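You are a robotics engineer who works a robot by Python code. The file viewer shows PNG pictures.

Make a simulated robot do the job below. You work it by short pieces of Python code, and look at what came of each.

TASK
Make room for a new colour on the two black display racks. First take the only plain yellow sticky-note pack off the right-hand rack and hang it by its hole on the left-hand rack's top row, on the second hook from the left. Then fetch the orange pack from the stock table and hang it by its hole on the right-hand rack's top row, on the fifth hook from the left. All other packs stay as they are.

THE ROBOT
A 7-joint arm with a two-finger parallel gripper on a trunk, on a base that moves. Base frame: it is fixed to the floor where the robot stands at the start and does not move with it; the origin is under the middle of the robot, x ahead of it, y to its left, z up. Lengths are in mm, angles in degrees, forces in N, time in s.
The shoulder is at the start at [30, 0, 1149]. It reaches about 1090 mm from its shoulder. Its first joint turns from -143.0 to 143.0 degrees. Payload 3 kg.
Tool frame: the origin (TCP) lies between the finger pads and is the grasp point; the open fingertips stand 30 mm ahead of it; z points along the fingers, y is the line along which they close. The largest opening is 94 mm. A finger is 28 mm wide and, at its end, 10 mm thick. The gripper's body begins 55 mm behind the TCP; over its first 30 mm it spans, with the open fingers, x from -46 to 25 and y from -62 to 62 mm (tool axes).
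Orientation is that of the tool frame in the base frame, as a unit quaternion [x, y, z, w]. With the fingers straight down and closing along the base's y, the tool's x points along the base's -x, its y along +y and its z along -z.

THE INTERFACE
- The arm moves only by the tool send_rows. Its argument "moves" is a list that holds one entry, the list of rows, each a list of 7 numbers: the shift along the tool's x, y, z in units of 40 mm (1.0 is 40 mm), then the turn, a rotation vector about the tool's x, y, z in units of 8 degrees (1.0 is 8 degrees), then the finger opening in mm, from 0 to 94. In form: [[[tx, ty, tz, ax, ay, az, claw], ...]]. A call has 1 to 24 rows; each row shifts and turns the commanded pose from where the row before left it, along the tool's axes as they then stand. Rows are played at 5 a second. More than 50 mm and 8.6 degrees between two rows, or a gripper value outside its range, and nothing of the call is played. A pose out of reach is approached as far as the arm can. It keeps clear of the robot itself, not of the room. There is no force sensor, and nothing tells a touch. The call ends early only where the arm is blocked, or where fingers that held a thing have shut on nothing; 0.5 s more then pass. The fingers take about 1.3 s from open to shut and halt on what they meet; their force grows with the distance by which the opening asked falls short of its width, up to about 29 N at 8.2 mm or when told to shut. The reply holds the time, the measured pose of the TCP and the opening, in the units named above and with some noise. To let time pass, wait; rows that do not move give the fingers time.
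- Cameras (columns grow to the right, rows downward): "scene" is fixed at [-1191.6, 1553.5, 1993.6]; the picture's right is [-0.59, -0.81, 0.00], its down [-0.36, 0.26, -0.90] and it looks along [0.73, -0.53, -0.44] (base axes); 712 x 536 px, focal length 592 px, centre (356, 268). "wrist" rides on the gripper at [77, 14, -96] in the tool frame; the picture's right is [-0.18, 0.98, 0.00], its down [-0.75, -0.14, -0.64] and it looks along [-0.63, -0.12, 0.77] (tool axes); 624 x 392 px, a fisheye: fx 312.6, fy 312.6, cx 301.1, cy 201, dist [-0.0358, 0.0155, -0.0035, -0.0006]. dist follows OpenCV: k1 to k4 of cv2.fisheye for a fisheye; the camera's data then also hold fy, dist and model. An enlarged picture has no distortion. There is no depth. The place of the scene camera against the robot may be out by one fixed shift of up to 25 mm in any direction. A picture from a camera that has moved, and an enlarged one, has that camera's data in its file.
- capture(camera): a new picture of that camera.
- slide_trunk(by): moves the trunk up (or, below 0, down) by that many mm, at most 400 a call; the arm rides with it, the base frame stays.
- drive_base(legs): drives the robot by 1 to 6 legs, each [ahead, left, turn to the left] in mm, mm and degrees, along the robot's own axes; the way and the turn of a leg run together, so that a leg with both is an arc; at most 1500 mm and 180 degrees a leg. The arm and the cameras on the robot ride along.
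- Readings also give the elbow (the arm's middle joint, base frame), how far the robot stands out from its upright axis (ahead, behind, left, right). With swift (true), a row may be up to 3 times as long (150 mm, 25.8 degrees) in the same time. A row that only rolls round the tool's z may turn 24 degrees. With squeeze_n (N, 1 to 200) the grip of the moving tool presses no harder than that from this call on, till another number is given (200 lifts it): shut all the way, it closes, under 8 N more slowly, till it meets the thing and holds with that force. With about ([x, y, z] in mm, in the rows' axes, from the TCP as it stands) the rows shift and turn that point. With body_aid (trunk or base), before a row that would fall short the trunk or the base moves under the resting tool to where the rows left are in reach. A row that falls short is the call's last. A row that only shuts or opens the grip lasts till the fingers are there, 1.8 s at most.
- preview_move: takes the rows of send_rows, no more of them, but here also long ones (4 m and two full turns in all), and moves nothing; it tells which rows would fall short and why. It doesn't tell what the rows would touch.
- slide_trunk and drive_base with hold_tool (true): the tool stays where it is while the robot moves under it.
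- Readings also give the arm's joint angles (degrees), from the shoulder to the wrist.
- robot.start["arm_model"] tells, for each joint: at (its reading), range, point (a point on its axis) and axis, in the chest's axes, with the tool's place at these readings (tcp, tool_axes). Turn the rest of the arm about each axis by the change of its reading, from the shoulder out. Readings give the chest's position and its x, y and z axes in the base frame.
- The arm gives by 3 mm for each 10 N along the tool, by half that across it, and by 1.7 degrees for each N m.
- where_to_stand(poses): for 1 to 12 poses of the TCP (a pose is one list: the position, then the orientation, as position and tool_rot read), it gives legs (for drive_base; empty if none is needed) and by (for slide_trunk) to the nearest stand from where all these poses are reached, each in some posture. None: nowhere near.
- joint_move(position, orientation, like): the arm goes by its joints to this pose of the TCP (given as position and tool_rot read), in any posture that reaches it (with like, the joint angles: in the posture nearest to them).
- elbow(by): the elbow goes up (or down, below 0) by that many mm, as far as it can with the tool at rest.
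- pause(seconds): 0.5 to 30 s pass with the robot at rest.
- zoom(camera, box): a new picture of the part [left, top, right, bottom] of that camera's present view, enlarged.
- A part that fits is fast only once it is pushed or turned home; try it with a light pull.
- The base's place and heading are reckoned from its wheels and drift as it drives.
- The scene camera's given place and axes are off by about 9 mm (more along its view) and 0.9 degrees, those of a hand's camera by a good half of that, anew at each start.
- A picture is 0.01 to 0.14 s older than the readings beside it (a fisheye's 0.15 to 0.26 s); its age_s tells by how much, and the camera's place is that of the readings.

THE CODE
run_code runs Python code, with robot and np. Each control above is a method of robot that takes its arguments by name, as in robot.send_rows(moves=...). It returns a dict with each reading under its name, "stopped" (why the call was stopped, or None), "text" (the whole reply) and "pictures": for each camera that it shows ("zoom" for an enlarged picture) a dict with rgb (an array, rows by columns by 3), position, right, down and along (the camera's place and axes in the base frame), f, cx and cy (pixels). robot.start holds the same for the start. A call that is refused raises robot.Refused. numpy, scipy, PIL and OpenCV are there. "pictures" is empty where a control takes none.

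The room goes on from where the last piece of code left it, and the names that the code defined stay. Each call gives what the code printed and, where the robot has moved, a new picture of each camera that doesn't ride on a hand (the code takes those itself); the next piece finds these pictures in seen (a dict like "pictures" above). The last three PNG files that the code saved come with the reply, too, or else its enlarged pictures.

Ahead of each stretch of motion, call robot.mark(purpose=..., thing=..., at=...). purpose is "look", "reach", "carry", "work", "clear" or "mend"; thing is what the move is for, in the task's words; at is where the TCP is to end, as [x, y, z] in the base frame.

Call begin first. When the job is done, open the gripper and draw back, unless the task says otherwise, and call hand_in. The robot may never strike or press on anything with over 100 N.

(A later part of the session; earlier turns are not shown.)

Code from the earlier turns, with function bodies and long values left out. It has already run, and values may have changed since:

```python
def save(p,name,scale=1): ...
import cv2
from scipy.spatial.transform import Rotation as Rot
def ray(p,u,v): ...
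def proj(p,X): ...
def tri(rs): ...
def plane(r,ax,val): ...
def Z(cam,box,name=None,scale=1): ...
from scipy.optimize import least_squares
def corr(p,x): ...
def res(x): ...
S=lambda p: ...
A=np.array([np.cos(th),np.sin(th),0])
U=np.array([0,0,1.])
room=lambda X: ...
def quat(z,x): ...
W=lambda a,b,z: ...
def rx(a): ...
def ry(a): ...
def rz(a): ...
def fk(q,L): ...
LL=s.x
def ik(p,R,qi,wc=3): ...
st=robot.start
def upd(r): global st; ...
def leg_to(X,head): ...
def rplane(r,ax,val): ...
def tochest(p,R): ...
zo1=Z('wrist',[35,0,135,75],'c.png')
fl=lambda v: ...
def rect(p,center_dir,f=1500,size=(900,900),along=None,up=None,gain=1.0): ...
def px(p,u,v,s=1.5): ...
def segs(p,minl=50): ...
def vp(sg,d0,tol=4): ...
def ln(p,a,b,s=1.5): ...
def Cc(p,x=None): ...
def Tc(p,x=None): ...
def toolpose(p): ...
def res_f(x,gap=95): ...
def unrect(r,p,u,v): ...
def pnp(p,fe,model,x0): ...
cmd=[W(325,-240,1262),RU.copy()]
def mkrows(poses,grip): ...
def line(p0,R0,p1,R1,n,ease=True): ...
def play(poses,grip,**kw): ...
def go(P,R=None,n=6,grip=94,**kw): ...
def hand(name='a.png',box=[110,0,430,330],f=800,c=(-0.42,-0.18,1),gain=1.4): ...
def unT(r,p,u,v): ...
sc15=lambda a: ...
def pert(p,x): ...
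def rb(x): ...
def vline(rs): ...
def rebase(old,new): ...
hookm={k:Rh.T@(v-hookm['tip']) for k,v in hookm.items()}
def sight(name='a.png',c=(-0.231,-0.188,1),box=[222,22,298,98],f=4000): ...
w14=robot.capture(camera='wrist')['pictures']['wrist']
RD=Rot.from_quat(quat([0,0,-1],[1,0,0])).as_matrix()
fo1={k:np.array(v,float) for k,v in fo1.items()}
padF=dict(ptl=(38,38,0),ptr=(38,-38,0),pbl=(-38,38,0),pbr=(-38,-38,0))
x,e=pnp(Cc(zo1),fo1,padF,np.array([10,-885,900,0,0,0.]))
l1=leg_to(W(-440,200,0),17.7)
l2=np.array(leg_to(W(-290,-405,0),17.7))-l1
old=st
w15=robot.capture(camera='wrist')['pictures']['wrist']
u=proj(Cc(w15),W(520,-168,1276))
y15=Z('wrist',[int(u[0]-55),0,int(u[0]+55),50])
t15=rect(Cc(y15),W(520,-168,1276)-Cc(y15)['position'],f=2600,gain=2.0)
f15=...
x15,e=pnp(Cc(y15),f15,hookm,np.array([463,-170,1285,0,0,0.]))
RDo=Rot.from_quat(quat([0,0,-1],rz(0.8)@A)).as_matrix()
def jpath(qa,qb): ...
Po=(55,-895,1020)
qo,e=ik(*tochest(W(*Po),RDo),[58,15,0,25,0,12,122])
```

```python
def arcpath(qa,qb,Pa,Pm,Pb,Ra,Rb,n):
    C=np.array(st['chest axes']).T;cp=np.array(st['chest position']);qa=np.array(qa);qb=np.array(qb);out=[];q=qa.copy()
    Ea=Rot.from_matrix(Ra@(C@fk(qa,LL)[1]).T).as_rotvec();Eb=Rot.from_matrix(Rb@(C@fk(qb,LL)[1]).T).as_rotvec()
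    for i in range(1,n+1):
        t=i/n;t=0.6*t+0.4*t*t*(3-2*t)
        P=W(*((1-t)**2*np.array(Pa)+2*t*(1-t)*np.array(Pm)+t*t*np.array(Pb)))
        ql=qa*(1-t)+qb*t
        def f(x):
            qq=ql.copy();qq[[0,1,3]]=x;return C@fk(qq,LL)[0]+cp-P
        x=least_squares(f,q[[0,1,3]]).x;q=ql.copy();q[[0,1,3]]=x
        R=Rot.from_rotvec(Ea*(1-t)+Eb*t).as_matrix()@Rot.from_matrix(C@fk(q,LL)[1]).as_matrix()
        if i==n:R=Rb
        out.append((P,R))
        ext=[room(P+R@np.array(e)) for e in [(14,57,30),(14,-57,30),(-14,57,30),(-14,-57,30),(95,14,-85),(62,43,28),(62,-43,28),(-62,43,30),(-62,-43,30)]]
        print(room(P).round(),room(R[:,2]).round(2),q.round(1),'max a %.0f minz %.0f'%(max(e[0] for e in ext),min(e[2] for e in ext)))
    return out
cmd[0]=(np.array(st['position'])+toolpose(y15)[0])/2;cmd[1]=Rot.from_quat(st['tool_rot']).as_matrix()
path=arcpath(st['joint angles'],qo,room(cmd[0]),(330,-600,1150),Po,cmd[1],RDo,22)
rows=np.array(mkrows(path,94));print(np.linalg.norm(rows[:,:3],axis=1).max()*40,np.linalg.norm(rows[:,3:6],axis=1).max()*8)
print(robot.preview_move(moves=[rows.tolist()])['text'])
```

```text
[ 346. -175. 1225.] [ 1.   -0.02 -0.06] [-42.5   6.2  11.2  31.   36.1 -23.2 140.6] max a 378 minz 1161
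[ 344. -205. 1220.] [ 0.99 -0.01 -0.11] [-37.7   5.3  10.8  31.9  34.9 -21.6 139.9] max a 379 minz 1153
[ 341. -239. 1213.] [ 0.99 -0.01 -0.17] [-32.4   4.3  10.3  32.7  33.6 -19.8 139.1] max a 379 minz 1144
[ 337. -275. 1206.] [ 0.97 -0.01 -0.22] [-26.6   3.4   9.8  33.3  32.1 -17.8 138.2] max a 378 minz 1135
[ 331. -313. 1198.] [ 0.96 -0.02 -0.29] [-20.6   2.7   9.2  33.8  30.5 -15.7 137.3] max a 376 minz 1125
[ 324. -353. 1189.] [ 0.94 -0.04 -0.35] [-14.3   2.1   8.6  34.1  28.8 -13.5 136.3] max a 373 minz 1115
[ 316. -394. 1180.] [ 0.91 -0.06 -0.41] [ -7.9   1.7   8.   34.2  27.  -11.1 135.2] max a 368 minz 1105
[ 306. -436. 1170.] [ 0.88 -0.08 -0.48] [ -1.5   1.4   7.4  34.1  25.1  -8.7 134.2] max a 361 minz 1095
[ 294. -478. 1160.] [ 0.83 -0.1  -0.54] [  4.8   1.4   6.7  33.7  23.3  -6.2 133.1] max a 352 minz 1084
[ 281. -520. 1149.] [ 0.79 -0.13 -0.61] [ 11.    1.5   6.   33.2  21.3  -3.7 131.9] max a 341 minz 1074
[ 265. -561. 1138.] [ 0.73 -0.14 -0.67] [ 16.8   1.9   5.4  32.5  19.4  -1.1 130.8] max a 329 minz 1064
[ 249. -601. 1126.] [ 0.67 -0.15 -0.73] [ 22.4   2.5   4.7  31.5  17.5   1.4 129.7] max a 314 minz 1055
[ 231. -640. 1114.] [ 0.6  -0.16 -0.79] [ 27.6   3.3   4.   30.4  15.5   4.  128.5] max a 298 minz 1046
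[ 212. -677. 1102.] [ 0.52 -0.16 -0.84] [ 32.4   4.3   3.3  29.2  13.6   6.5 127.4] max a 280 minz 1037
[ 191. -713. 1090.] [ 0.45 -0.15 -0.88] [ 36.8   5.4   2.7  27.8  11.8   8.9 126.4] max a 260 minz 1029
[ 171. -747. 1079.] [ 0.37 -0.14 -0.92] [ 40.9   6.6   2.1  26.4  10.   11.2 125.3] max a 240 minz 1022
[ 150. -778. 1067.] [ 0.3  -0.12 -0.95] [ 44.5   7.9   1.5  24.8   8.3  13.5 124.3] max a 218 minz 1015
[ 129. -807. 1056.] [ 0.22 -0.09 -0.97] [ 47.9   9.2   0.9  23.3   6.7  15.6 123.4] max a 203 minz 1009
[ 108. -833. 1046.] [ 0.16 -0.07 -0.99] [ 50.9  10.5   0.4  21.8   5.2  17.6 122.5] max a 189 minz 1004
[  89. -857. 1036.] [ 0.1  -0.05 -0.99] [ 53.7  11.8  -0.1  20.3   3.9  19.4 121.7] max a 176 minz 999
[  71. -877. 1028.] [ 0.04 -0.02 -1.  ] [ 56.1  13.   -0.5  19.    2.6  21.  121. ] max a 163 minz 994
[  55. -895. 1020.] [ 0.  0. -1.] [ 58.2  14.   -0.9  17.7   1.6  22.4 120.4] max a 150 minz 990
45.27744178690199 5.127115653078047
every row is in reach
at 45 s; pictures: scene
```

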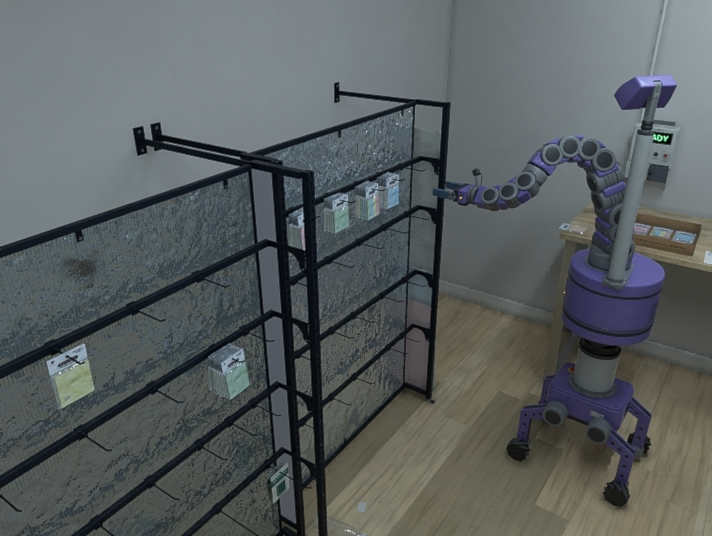

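```python
r=play(path,94);print(r['text'])
w16=robot.capture(camera='wrist')['pictures']['wrist'];save(w16,'b.png',2)
y16=Z('wrist',[200,25,400,240])
r16=rect(Cc(y16),W(38,-903,882)-Cc(y16)['position'],f=1400,along=-U,up=A,gain=1.2);save(r16,'a.png')
zs16=Z('scene',[535,170,625,250],'c.png',1.5)
```

```text
t 50.6 stopped None room [  58.88  -893.863 1020.   ] q [61.5, 13.5, -4.2, 18.1, 7.1, 22.2, 119.1] grip 94.1 base [-127.4, -479.7, 17.6] trunk [-61.0, 329.0]
  err [3.88  1.137 0.   ] [ 0.095 -0.131  0.097]
t: 50.6
position: [343.8, -827.2, 1020.0]
tool_rot: [0.985, 0.171, 0.001, -0.001]
gripper_width: 94.1
joint angles: [61.5, 13.5, -4.2, 18.1, 7.1, 22.2, 119.1]
elbow: [193.1, -698.3, 1378.6]
joints allow a turn about the tool's z of: [50.0, -300.0]
trunk travel left (down, up): [-61.0, 329.0]
robot x, y, heading: [-127.4, -479.7, 17.6]
stands out: [447.0, 298.0, 264.0, 543.0]
chest position: [-124.4, -480.8, 1053.7]
chest axes: [[0.953, 0.303, -0.0016], [-0.303, 0.953, 0.0025], [0.0022, -0.0019, 1.0]]
at 51 s; pictures: scene, b.png, a.png, c.png
```

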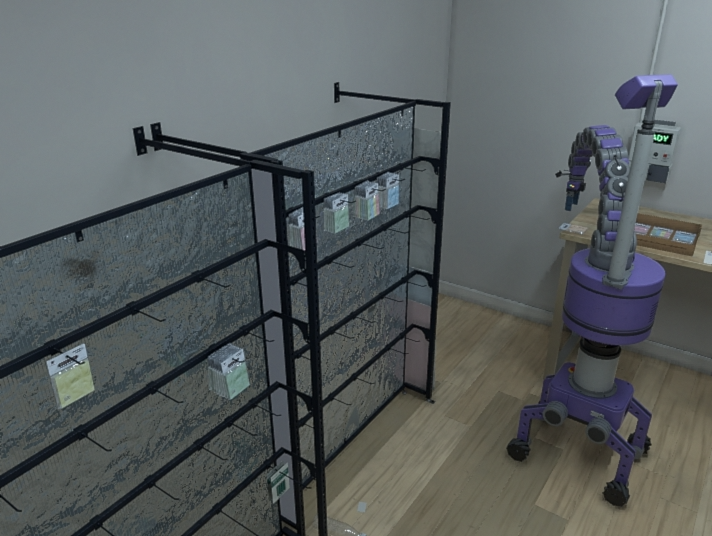

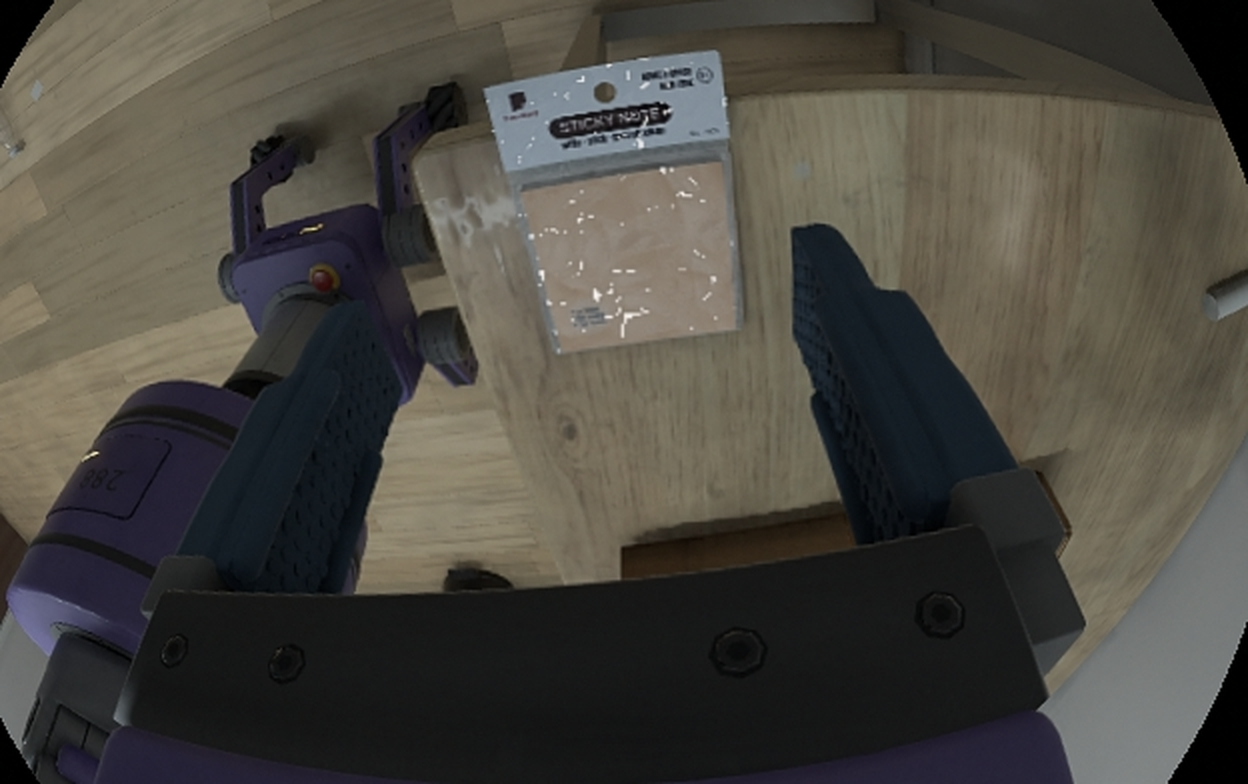

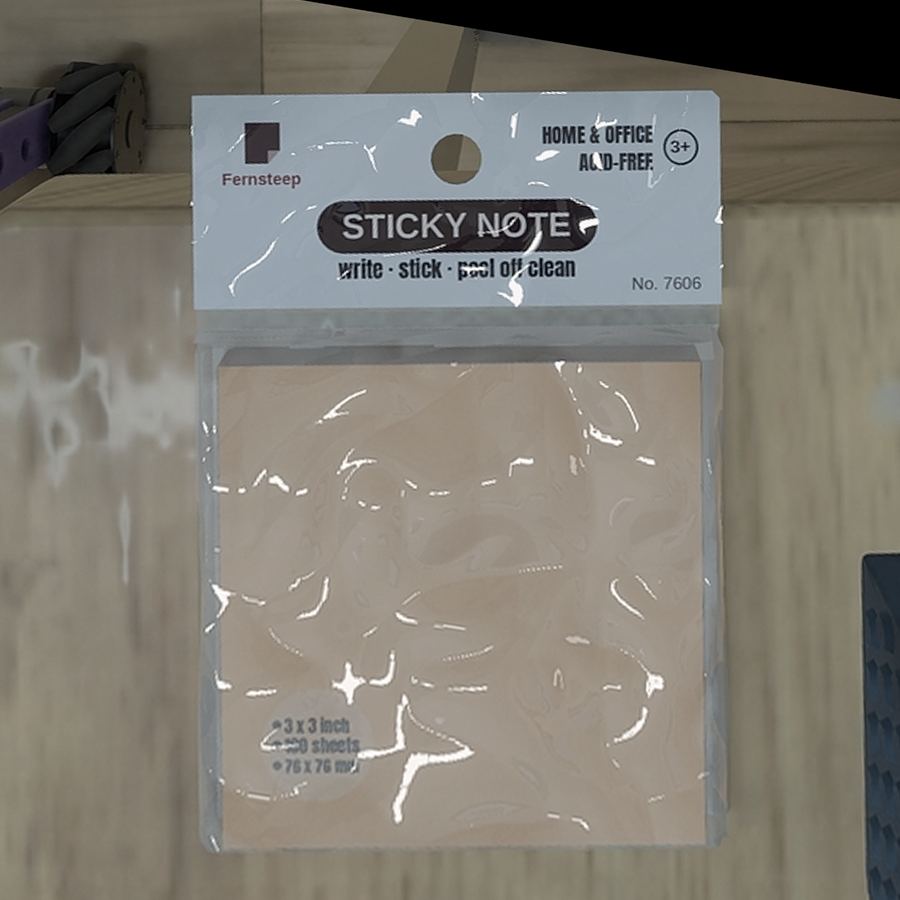

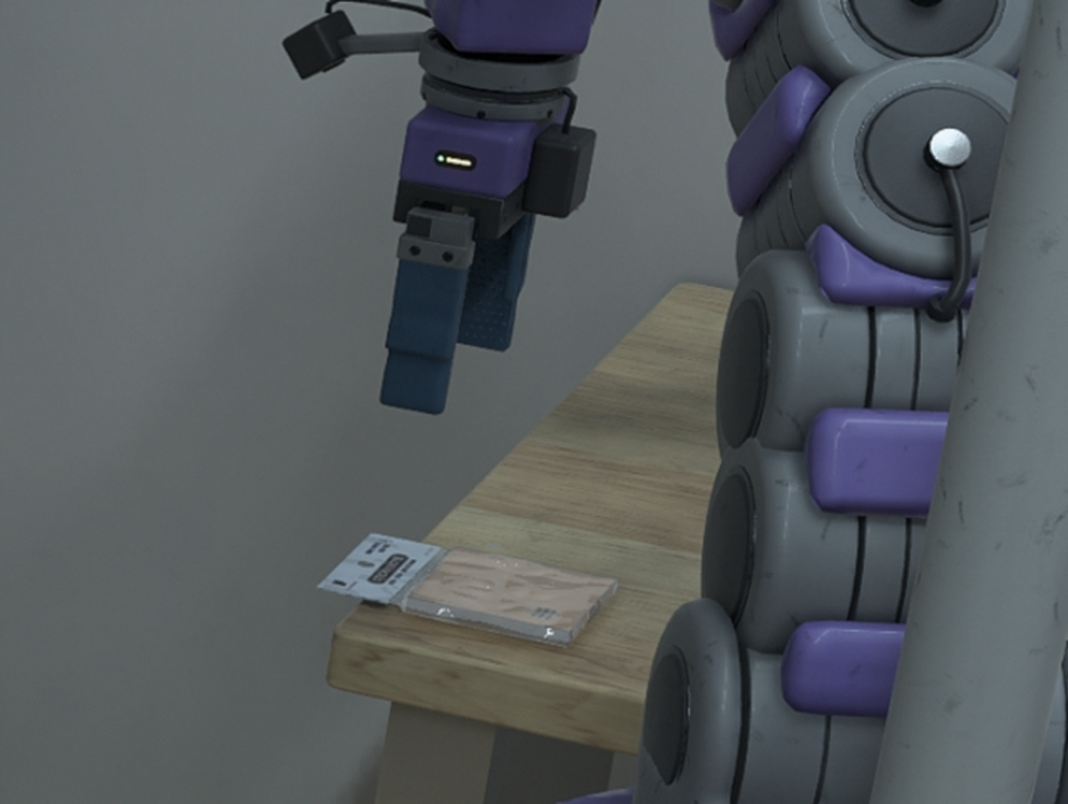

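```python
f16={k:unrect(r16,Cc(y16),*a) for k,a in dict(tl=(192,96),tr=(719,90),hbl=(195,309),hbr=(721,303),ptl=(218,366),ptr=(700,361),pbl=(223,848),pbr=(706,843),hole=(456,159),plus=(680,147)).items()}
x16,e=pnp(Cc(y16),f16,padF,np.array([10,-885,900,0,0,0.]));print(x16,e)
for k in f16: print(k,rplane(ray(Cc(y16),*f16[k]),2,x16[2]-(0 if k[:2] in('pt','pb') else 4.5)))
print('pad lower edge',rplane(ray(r16,229,349),0,rplane(ray(r16,218,366),2,x16[2])[0]))
tp,tR=toolpose(y16);print(room(tp),room(tR[:,0]),room(tR[:,2]))
hole=rplane(ray(Cc(y16),*f16['hole']),2,x16[2]-4.5)
tg=np.array([hole[0]-47.5,hole[1]-47.5*np.radians(x16[5]),x16[2]+30+18]);print(tg)
cmd[0]=tp.copy()
if abs(x16[2]-885)<5:
    r=go(tg,R=rz(-0.2)@cmd[1],n=6)
    y17,r17=hand('a.png',box=[140,10,420,300],f=900,c=(-0.5,-0.14,1),gain=1.2)
    zs17=Z('scene',[548,200,598,240],'c.png',1.5)
```

```text
[  15.21  -904.996  885.799   -0.111   -0.028    0.652] 0.19112758910330285
tl [  94.631 -861.491  881.299]
tr [  95.607 -946.217  881.299]
hbl [  60.384 -861.969  881.299]
hbr [  61.361 -946.534  881.299]
ptl [  52.802 -866.597  885.799]
ptr [  53.6   -942.539  885.799]
pbl [ -23.146 -867.375  885.799]
pbr [ -22.348 -943.475  885.799]
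hole [  84.507 -903.933  881.299]
plus [  86.442 -939.946  881.299]
pad lower edge [  52.799 -866.758  877.902]
[  58.918 -894.315 1020.466] [1.    0.016 0.004] [ 0.004  0.    -1.   ]
[  37.007 -904.473  933.799]
t 52.2 stopped None room [  33.822 -905.72   932.9  ] q [62.7, 15.6, -3.3, 20.0, 5.9, 17.6, 116.4] grip 94.1 base [-127.4, -479.8, 17.6] trunk [-61.0, 329.0]
  err [-3.186 -1.247 -0.899] [ 0.095 -0.131  0.297]
cam-derived tool [  34.072 -905.707  932.678]
at 52 s; pictures: scene, a.png, c.png
```

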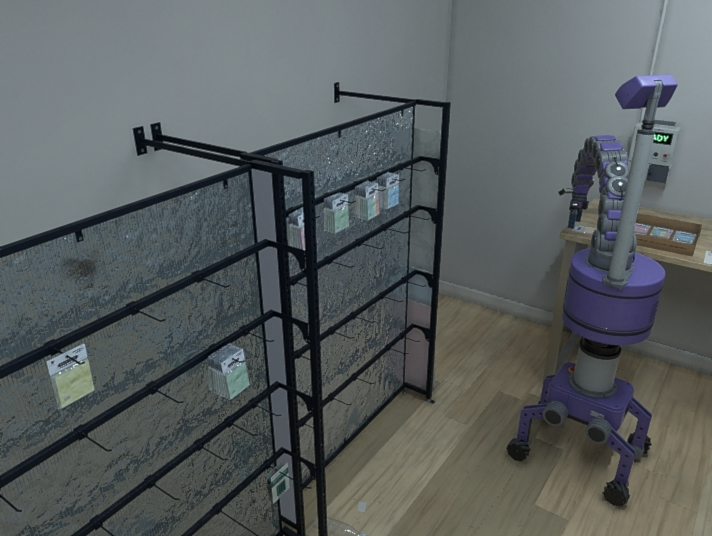

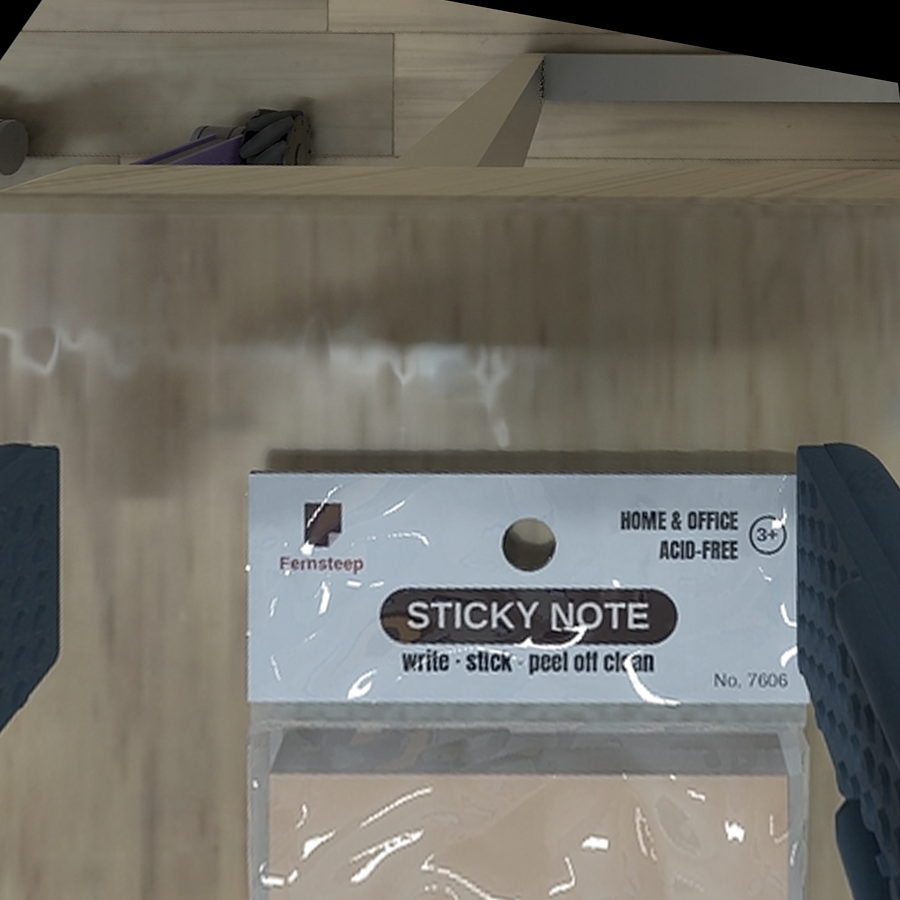

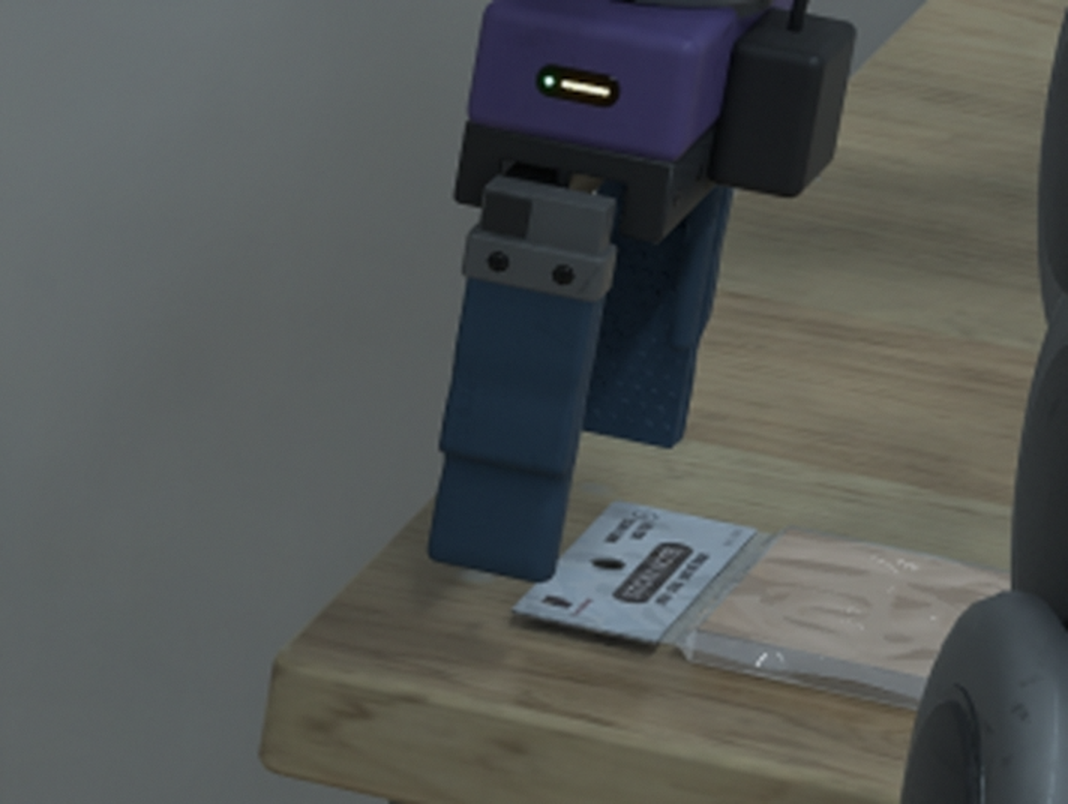

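```python
import time
time.sleep(1.0)
w18=robot.capture(camera='wrist')['pictures']['wrist'];save(w18,'b.png',2)
y18=Z('wrist',[215,95,435,315])
r18=rect(Cc(y18),W(-25,-915,882)-Cc(y18)['position'],f=880,along=-U,up=A,gain=1.2);save(r18,'a.png')
zs18=Z('scene',[548,200,608,246],'c.png',1.5)
print(rplane(ray(Cc(y17),*unT(r17,y17,529,544)),2,881.3))
```

```text
[  23.148 -917.747  881.3  ]
at 52 s; pictures: b.png, a.png, c.png
```

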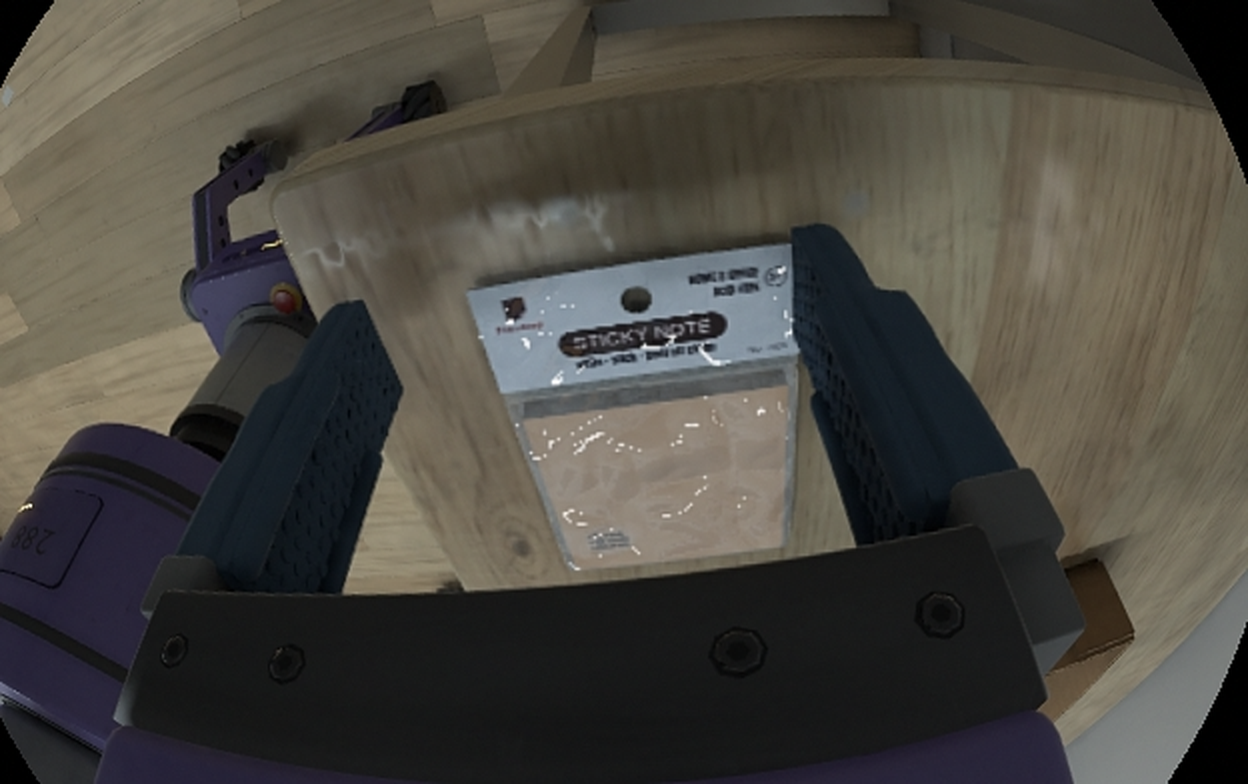

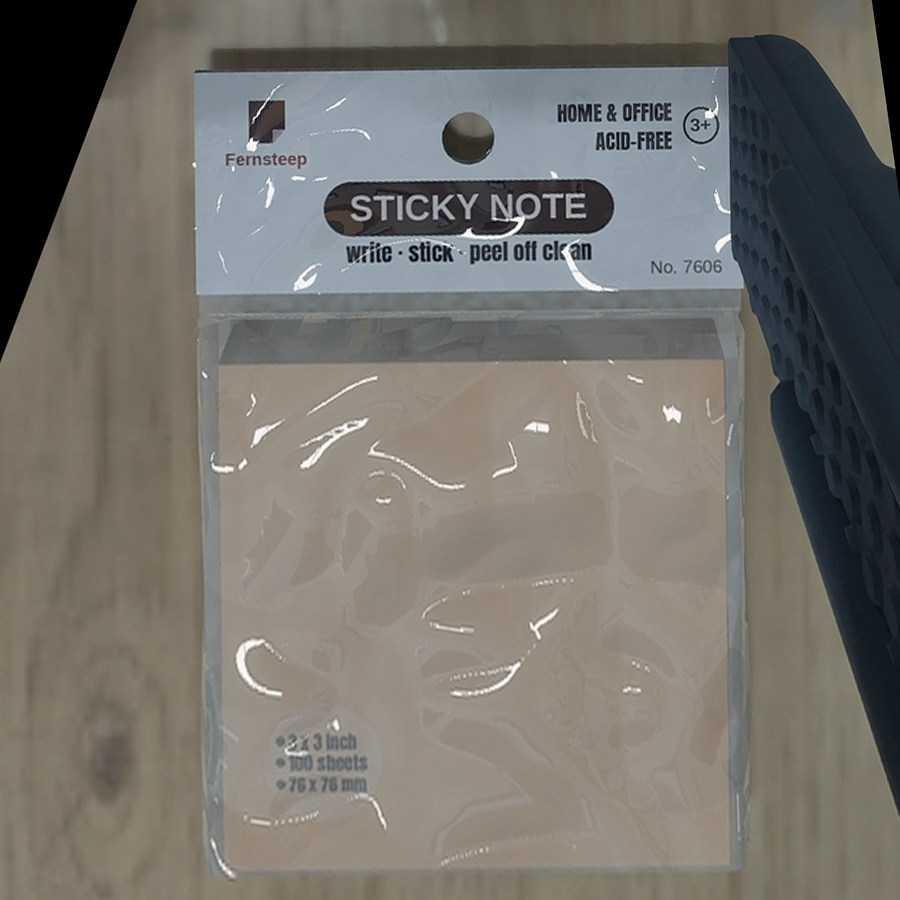

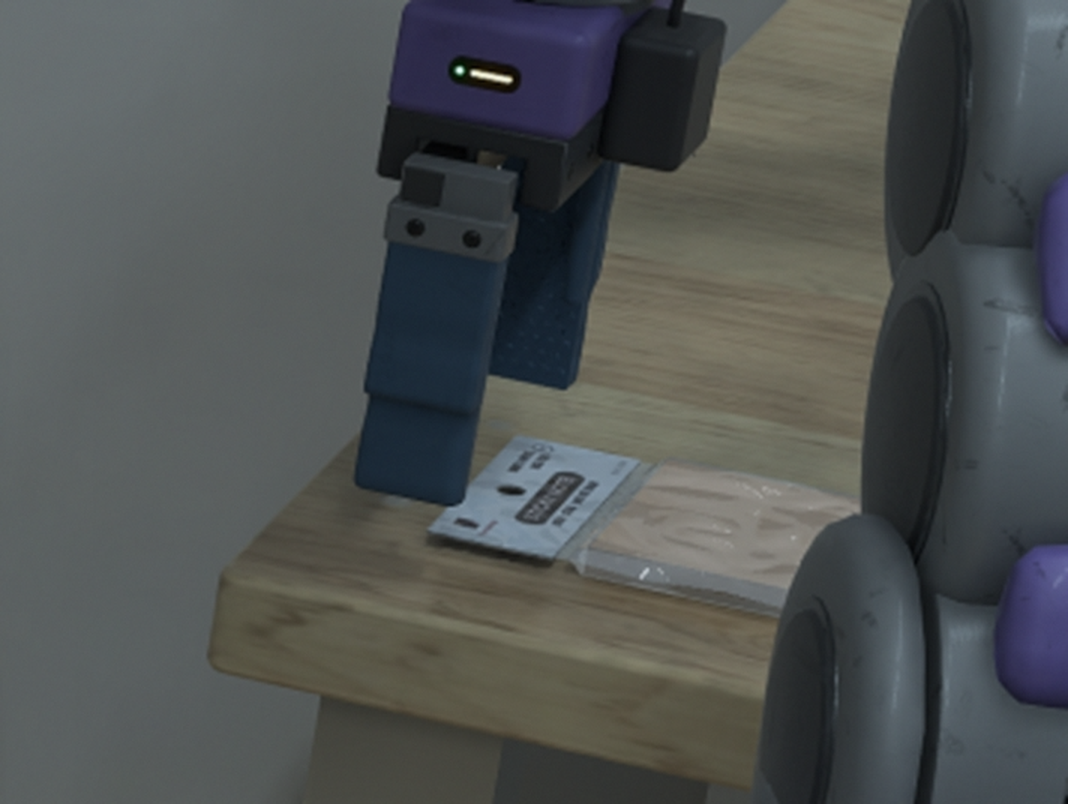

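```python
f18={k:unrect(r18,Cc(y18),*a) for k,a in dict(tl=(194,73),hbl=(197,295),hbr=(742,288),ptl=(218,365),ptr=(723,359),pbl=(225,867),pbr=(730,864),hole=(468,138),plus=(700,125)).items()}
x18,e=pnp(Cc(y18),f18,padF,np.array([-40,-915,885,0,0,0.]));print(x18,e)
print('pad lower edge',rplane(ray(r18,233,322),0,rplane(ray(r18,218,365),2,x18[2])[0]))
hole=rplane(ray(Cc(y18),*f18['hole']),2,x18[2]-4.0);print(hole)
tp,tR=toolpose(y18);print(room(tp),room(tR[:,0]),room(tR[:,2]))
cmd[0]=tp.copy();cmd[1]=Rot.from_matrix(tR).as_matrix()
RO=Rot.from_quat(quat([0,0,-1],rz(0.7)@A)).as_matrix()
tg=np.array([hole[0]-47.5,hole[1]-47.5*np.radians(0.7),x18[2]+30+9]);print(tg)
robot.mark(purpose='reach',thing='orange pack',at=fl(W(tg[0],tg[1],908)))
r=go(tg,R=RO,n=5)
y19,r19=hand('a.png',box=[120,10,430,320],f=850,c=(-0.55,-0.16,1),gain=1.2)
zs19=Z('scene',[548,200,598,240],'c.png',1.5)
```

```text
[ -45.694 -918.842  886.167   -0.226   -0.129    0.792] 0.19777604025614437
pad lower edge [  -8.229 -880.12   878.171]
[  23.537 -917.796  882.167]
[  34.072 -905.707  932.678] [1.    0.014 0.004] [ 0.004  0.001 -1.   ]
[ -23.963 -918.376  925.167]
t 53.6 stopped None room [ -22.437 -915.829  926.7  ] q [66.6, 15.1, -1.8, 21.3, 3.0, 16.4, 112.3] grip 94.1 base [-127.4, -479.7, 17.6] trunk [-61.0, 329.0]
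  err [1.525 2.547 1.533] [-0.095  0.131 -0.161]
cam-derived tool [ -22.273 -915.985  926.143]
at 54 s; pictures: scene, a.png, c.png
```

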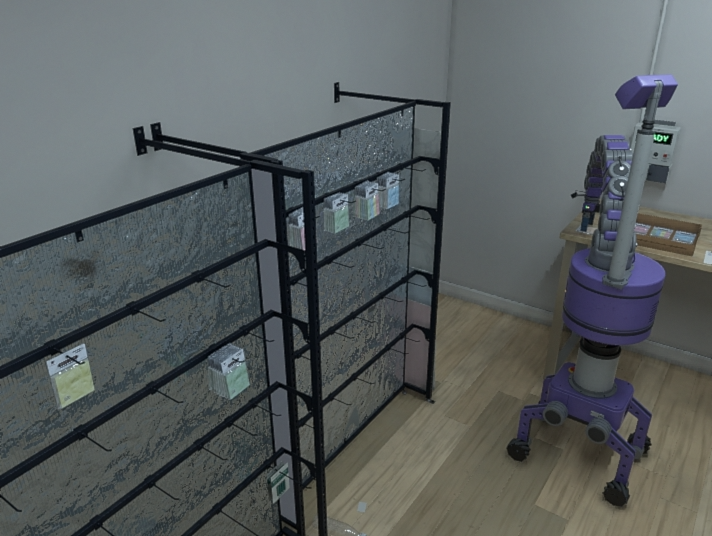

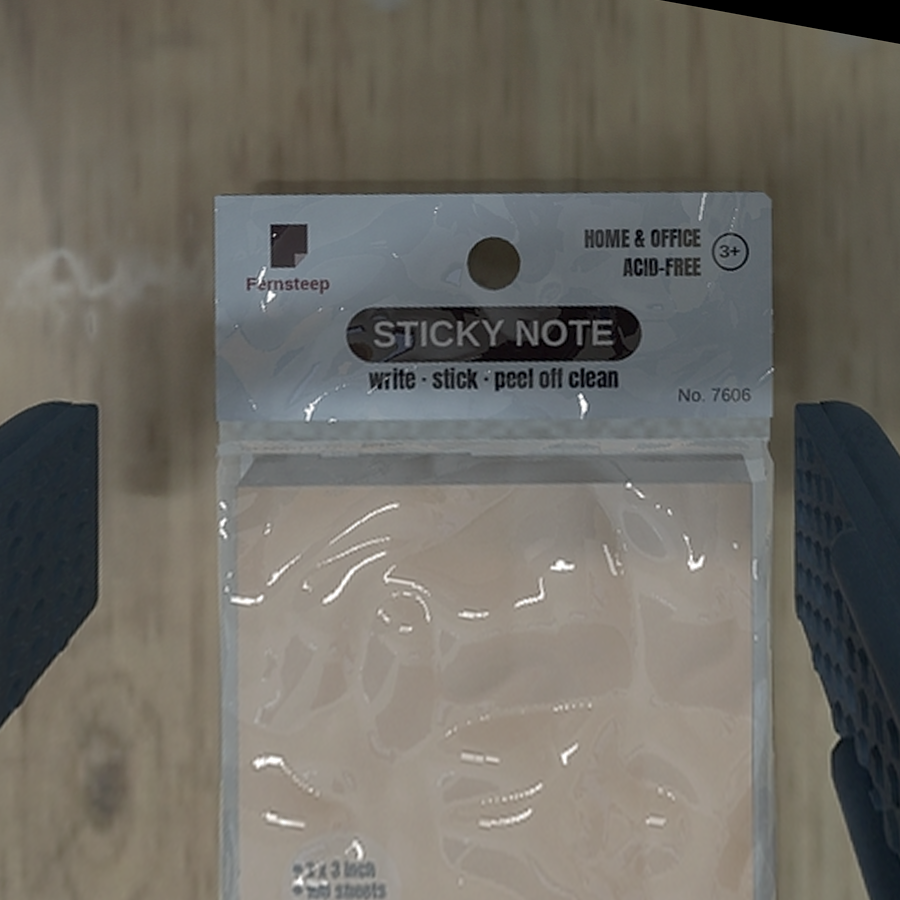

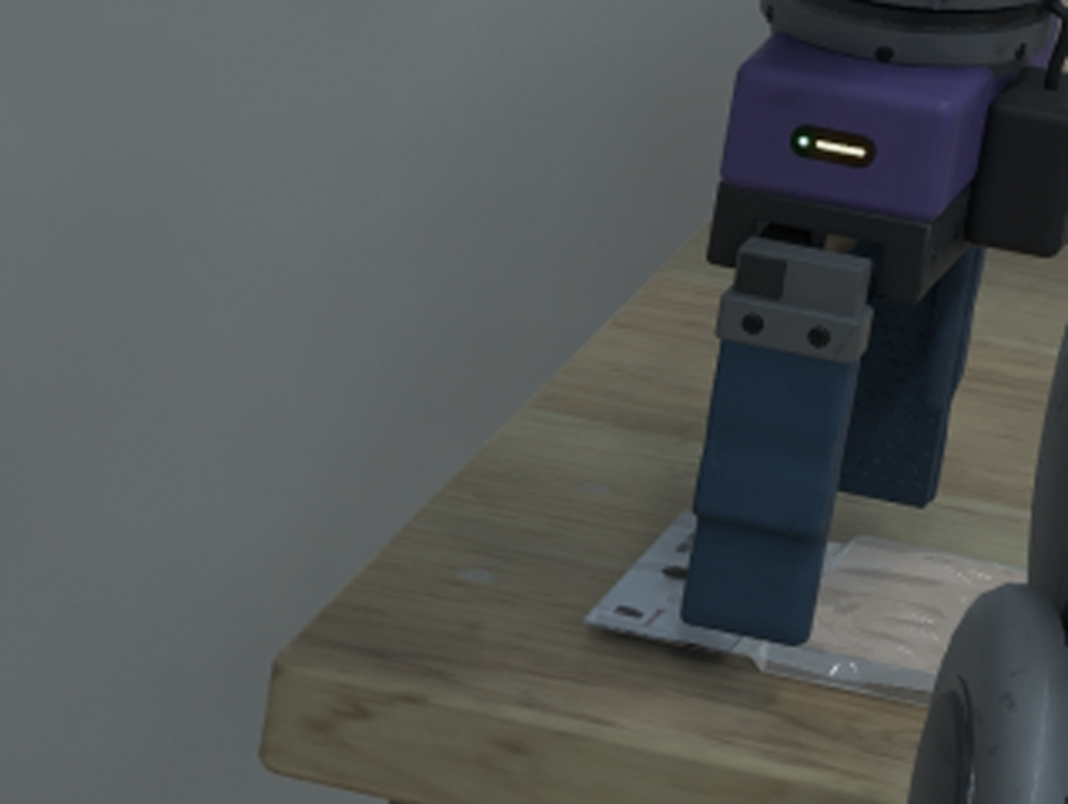

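```python
print('before',plane(ray(r19,494,263),2,43.9),rplane(ray(Cc(y19),*unT(r19,y19,494,263)),2,882.2))
upd(robot.pause(seconds=1.0))
y20,r20=hand('a.png',box=[120,10,430,320],f=850,c=(-0.55,-0.16,1),gain=1.2)
g=lambda r:cv2.cvtColor(r['rgb'],cv2.COLOR_RGB2GRAY)
m=cv2.matchTemplate(g(r20),g(r19)[220:400,330:760],cv2.TM_CCOEFF_NORMED);print(cv2.minMaxLoc(m))
```

```text
before [28.723  5.068 43.9  ] [   6.387 -920.979  882.2  ]
t 54.6 stopped None room [ -22.278 -915.672  926.6  ] q [66.6, 15.1, -1.8, 21.3, 3.0, 16.4, 112.3] grip 94.1 base [-127.4, -479.7, 17.6] trunk [-61.0, 329.0]
cam-derived tool [ -22.047 -915.863  926.141]
(-0.3569429814815521, 0.9781452417373657, (122, 391), (333, 213))
at 55 s; pictures: scene, a.png
```

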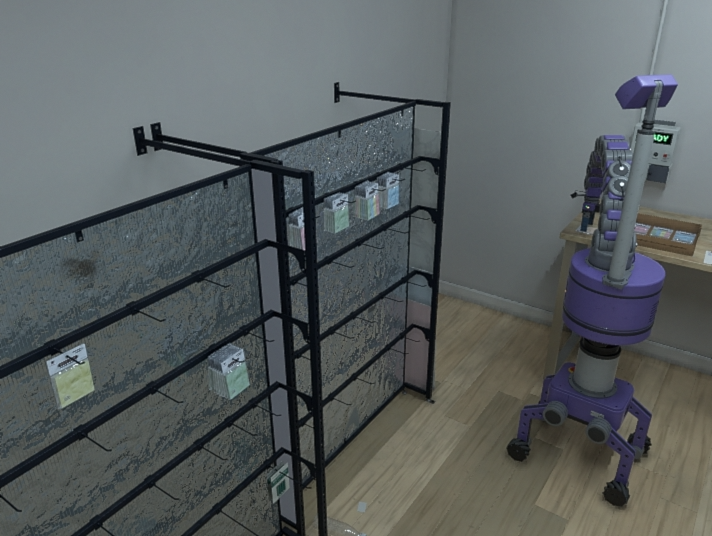

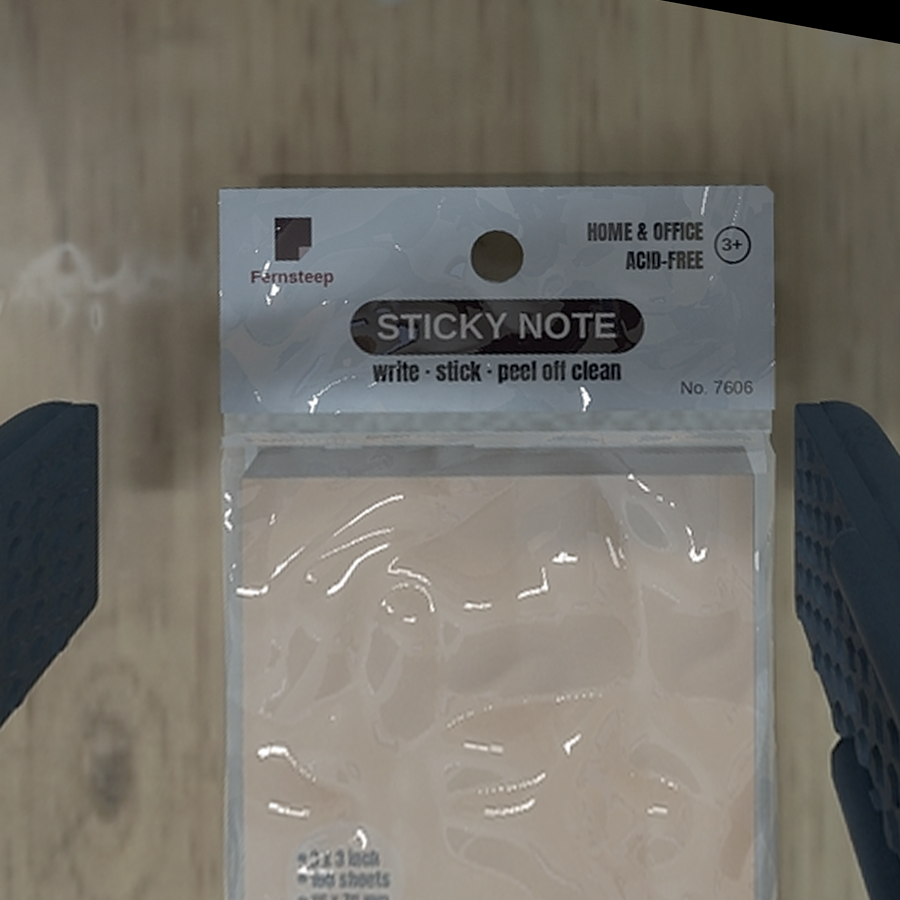

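```python
p0=cmd[0].copy()
D=[(-6,2.2,0.5),(-13,4.8,2),(-17,6.0,5),(-17.9,6.2,9),(-17.9,6.2,13.5),(-17.9,6.2,16.5),(-17.9,6.2,17.4)]
robot.mark(purpose='reach',thing='orange pack',at=fl(p0+RO@np.array(D[-1])))
r=play([(p0+RO@np.array(d),RO) for d in D],94)
y21,r21=hand('a.png',box=[120,10,430,320],f=850,c=(-0.55,-0.16,1),gain=1.3)
zs21=Z('scene',[565,208,601,240],'c.png',1.5)
```

```text
t 56.2 stopped None room [ -41.723 -925.004  909.6  ] q [68.2, 15.7, -1.1, 21.4, 1.9, 15.7, 110.5] grip 94.1 base [-127.4, -479.7, 17.6] trunk [-61.0, 329.0]
  err [ 0.063 -0.209  1.833] [ 0.018  0.113 -0.161]
cam-derived tool [ -42.481 -923.523  908.604]
at 56 s; pictures: scene, a.png, c.png
```

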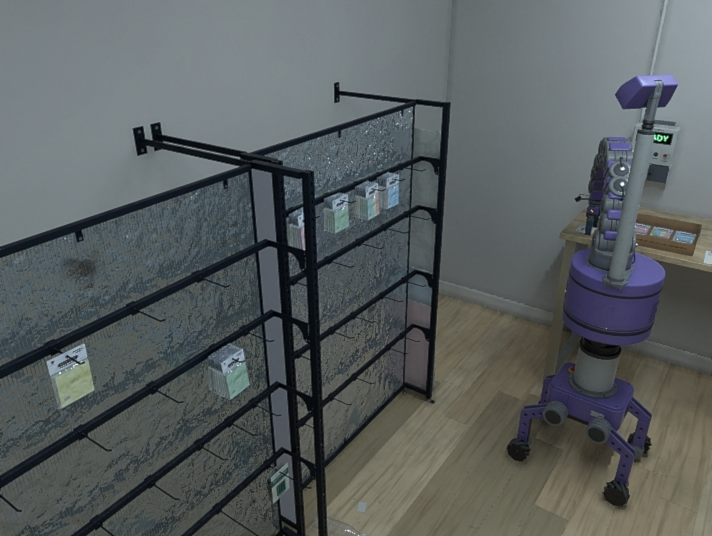

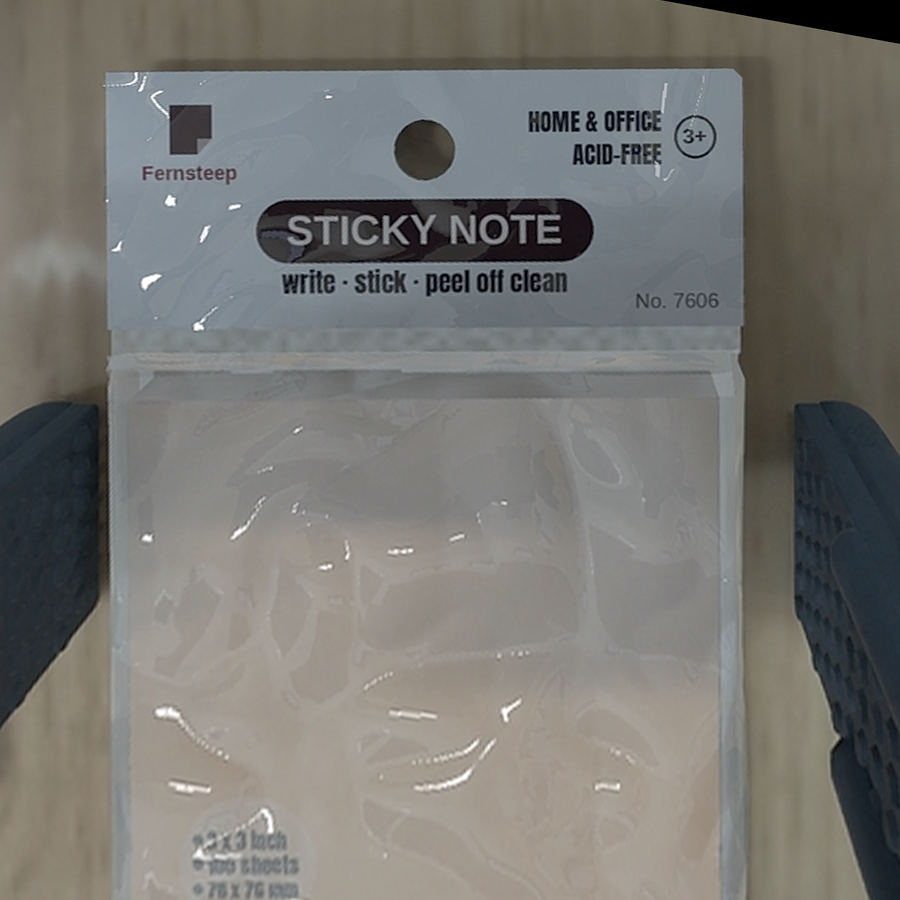

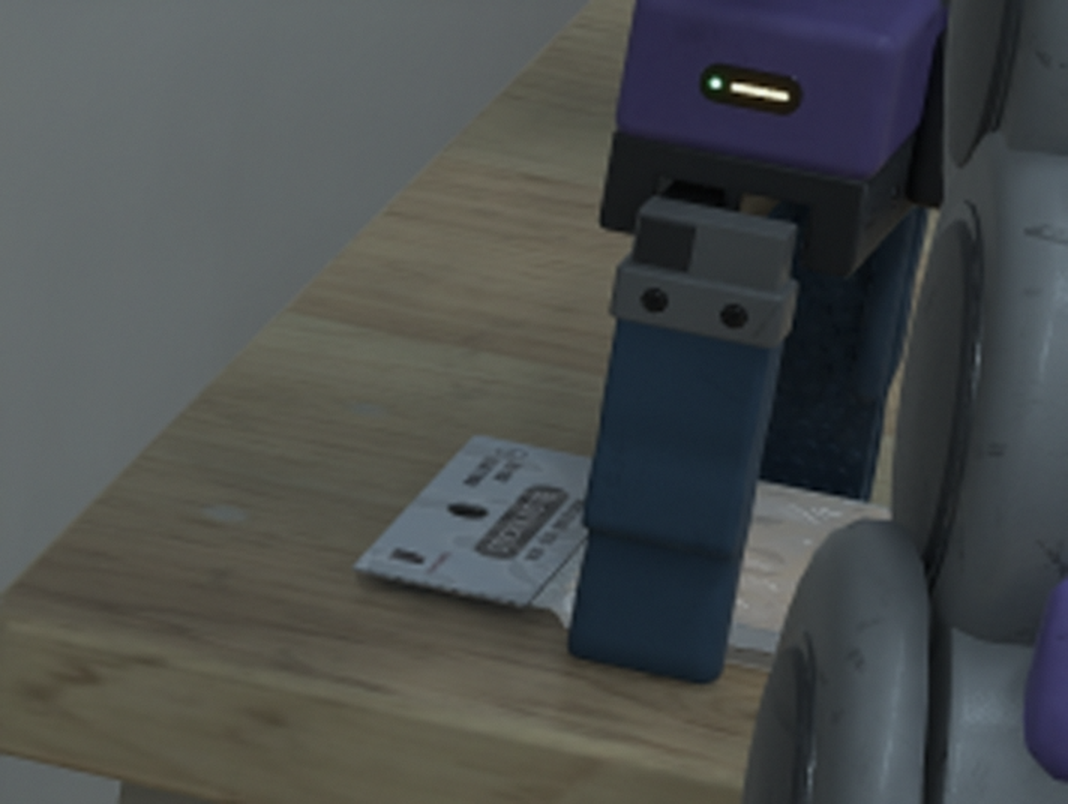

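```python
p=cmd[0]+RO@np.array([0,-1.0,0.9])
r=play([(p,RO),(p,RO)],[94,0],squeeze_n=20)
y22,r22=hand('a.png',box=[120,10,430,320],f=850,c=(-0.55,-0.16,1),gain=1.3)
if 79<r['gripper_width']<87:
    robot.mark(purpose='carry',thing='orange pack',at=fl(W(498,-173,1227)))
    r=go(room(cmd[0])+[8,4,55],n=5,grip=0)
    y23,r23=hand('b.png',box=[120,10,430,320],f=850,c=(-0.55,-0.16,1),gain=1.3)
    zs23=Z('scene',[555,195,605,240],'c.png',1.5)
```

```text
t 57.1 stopped None room [ -41.745 -923.517  910.2  ] q [68.1, 15.6, -1.1, 21.5, 1.9, 15.7, 110.5] grip 83.3 base [-127.4, -479.7, 17.6] trunk [-61.0, 329.0]
  err [0.053 0.277 3.333] [ 0.     0.    -0.274]
cam-derived tool [ -41.83  -922.585  909.959]
t 58.5 stopped None room [ -33.55  -917.751  963.8  ] q [67.4, 13.8, -1.4, 21.1, 2.5, 18.1, 111.3] grip 83.1 base [-127.4, -479.7, 17.6] trunk [-61.0, 329.0]
  err [0.248 2.044 1.933] [ 0.018  0.113 -0.274]
cam-derived tool [ -33.522 -916.485  965.057]
at 59 s; pictures: scene, a.png, b.png, c.png
```

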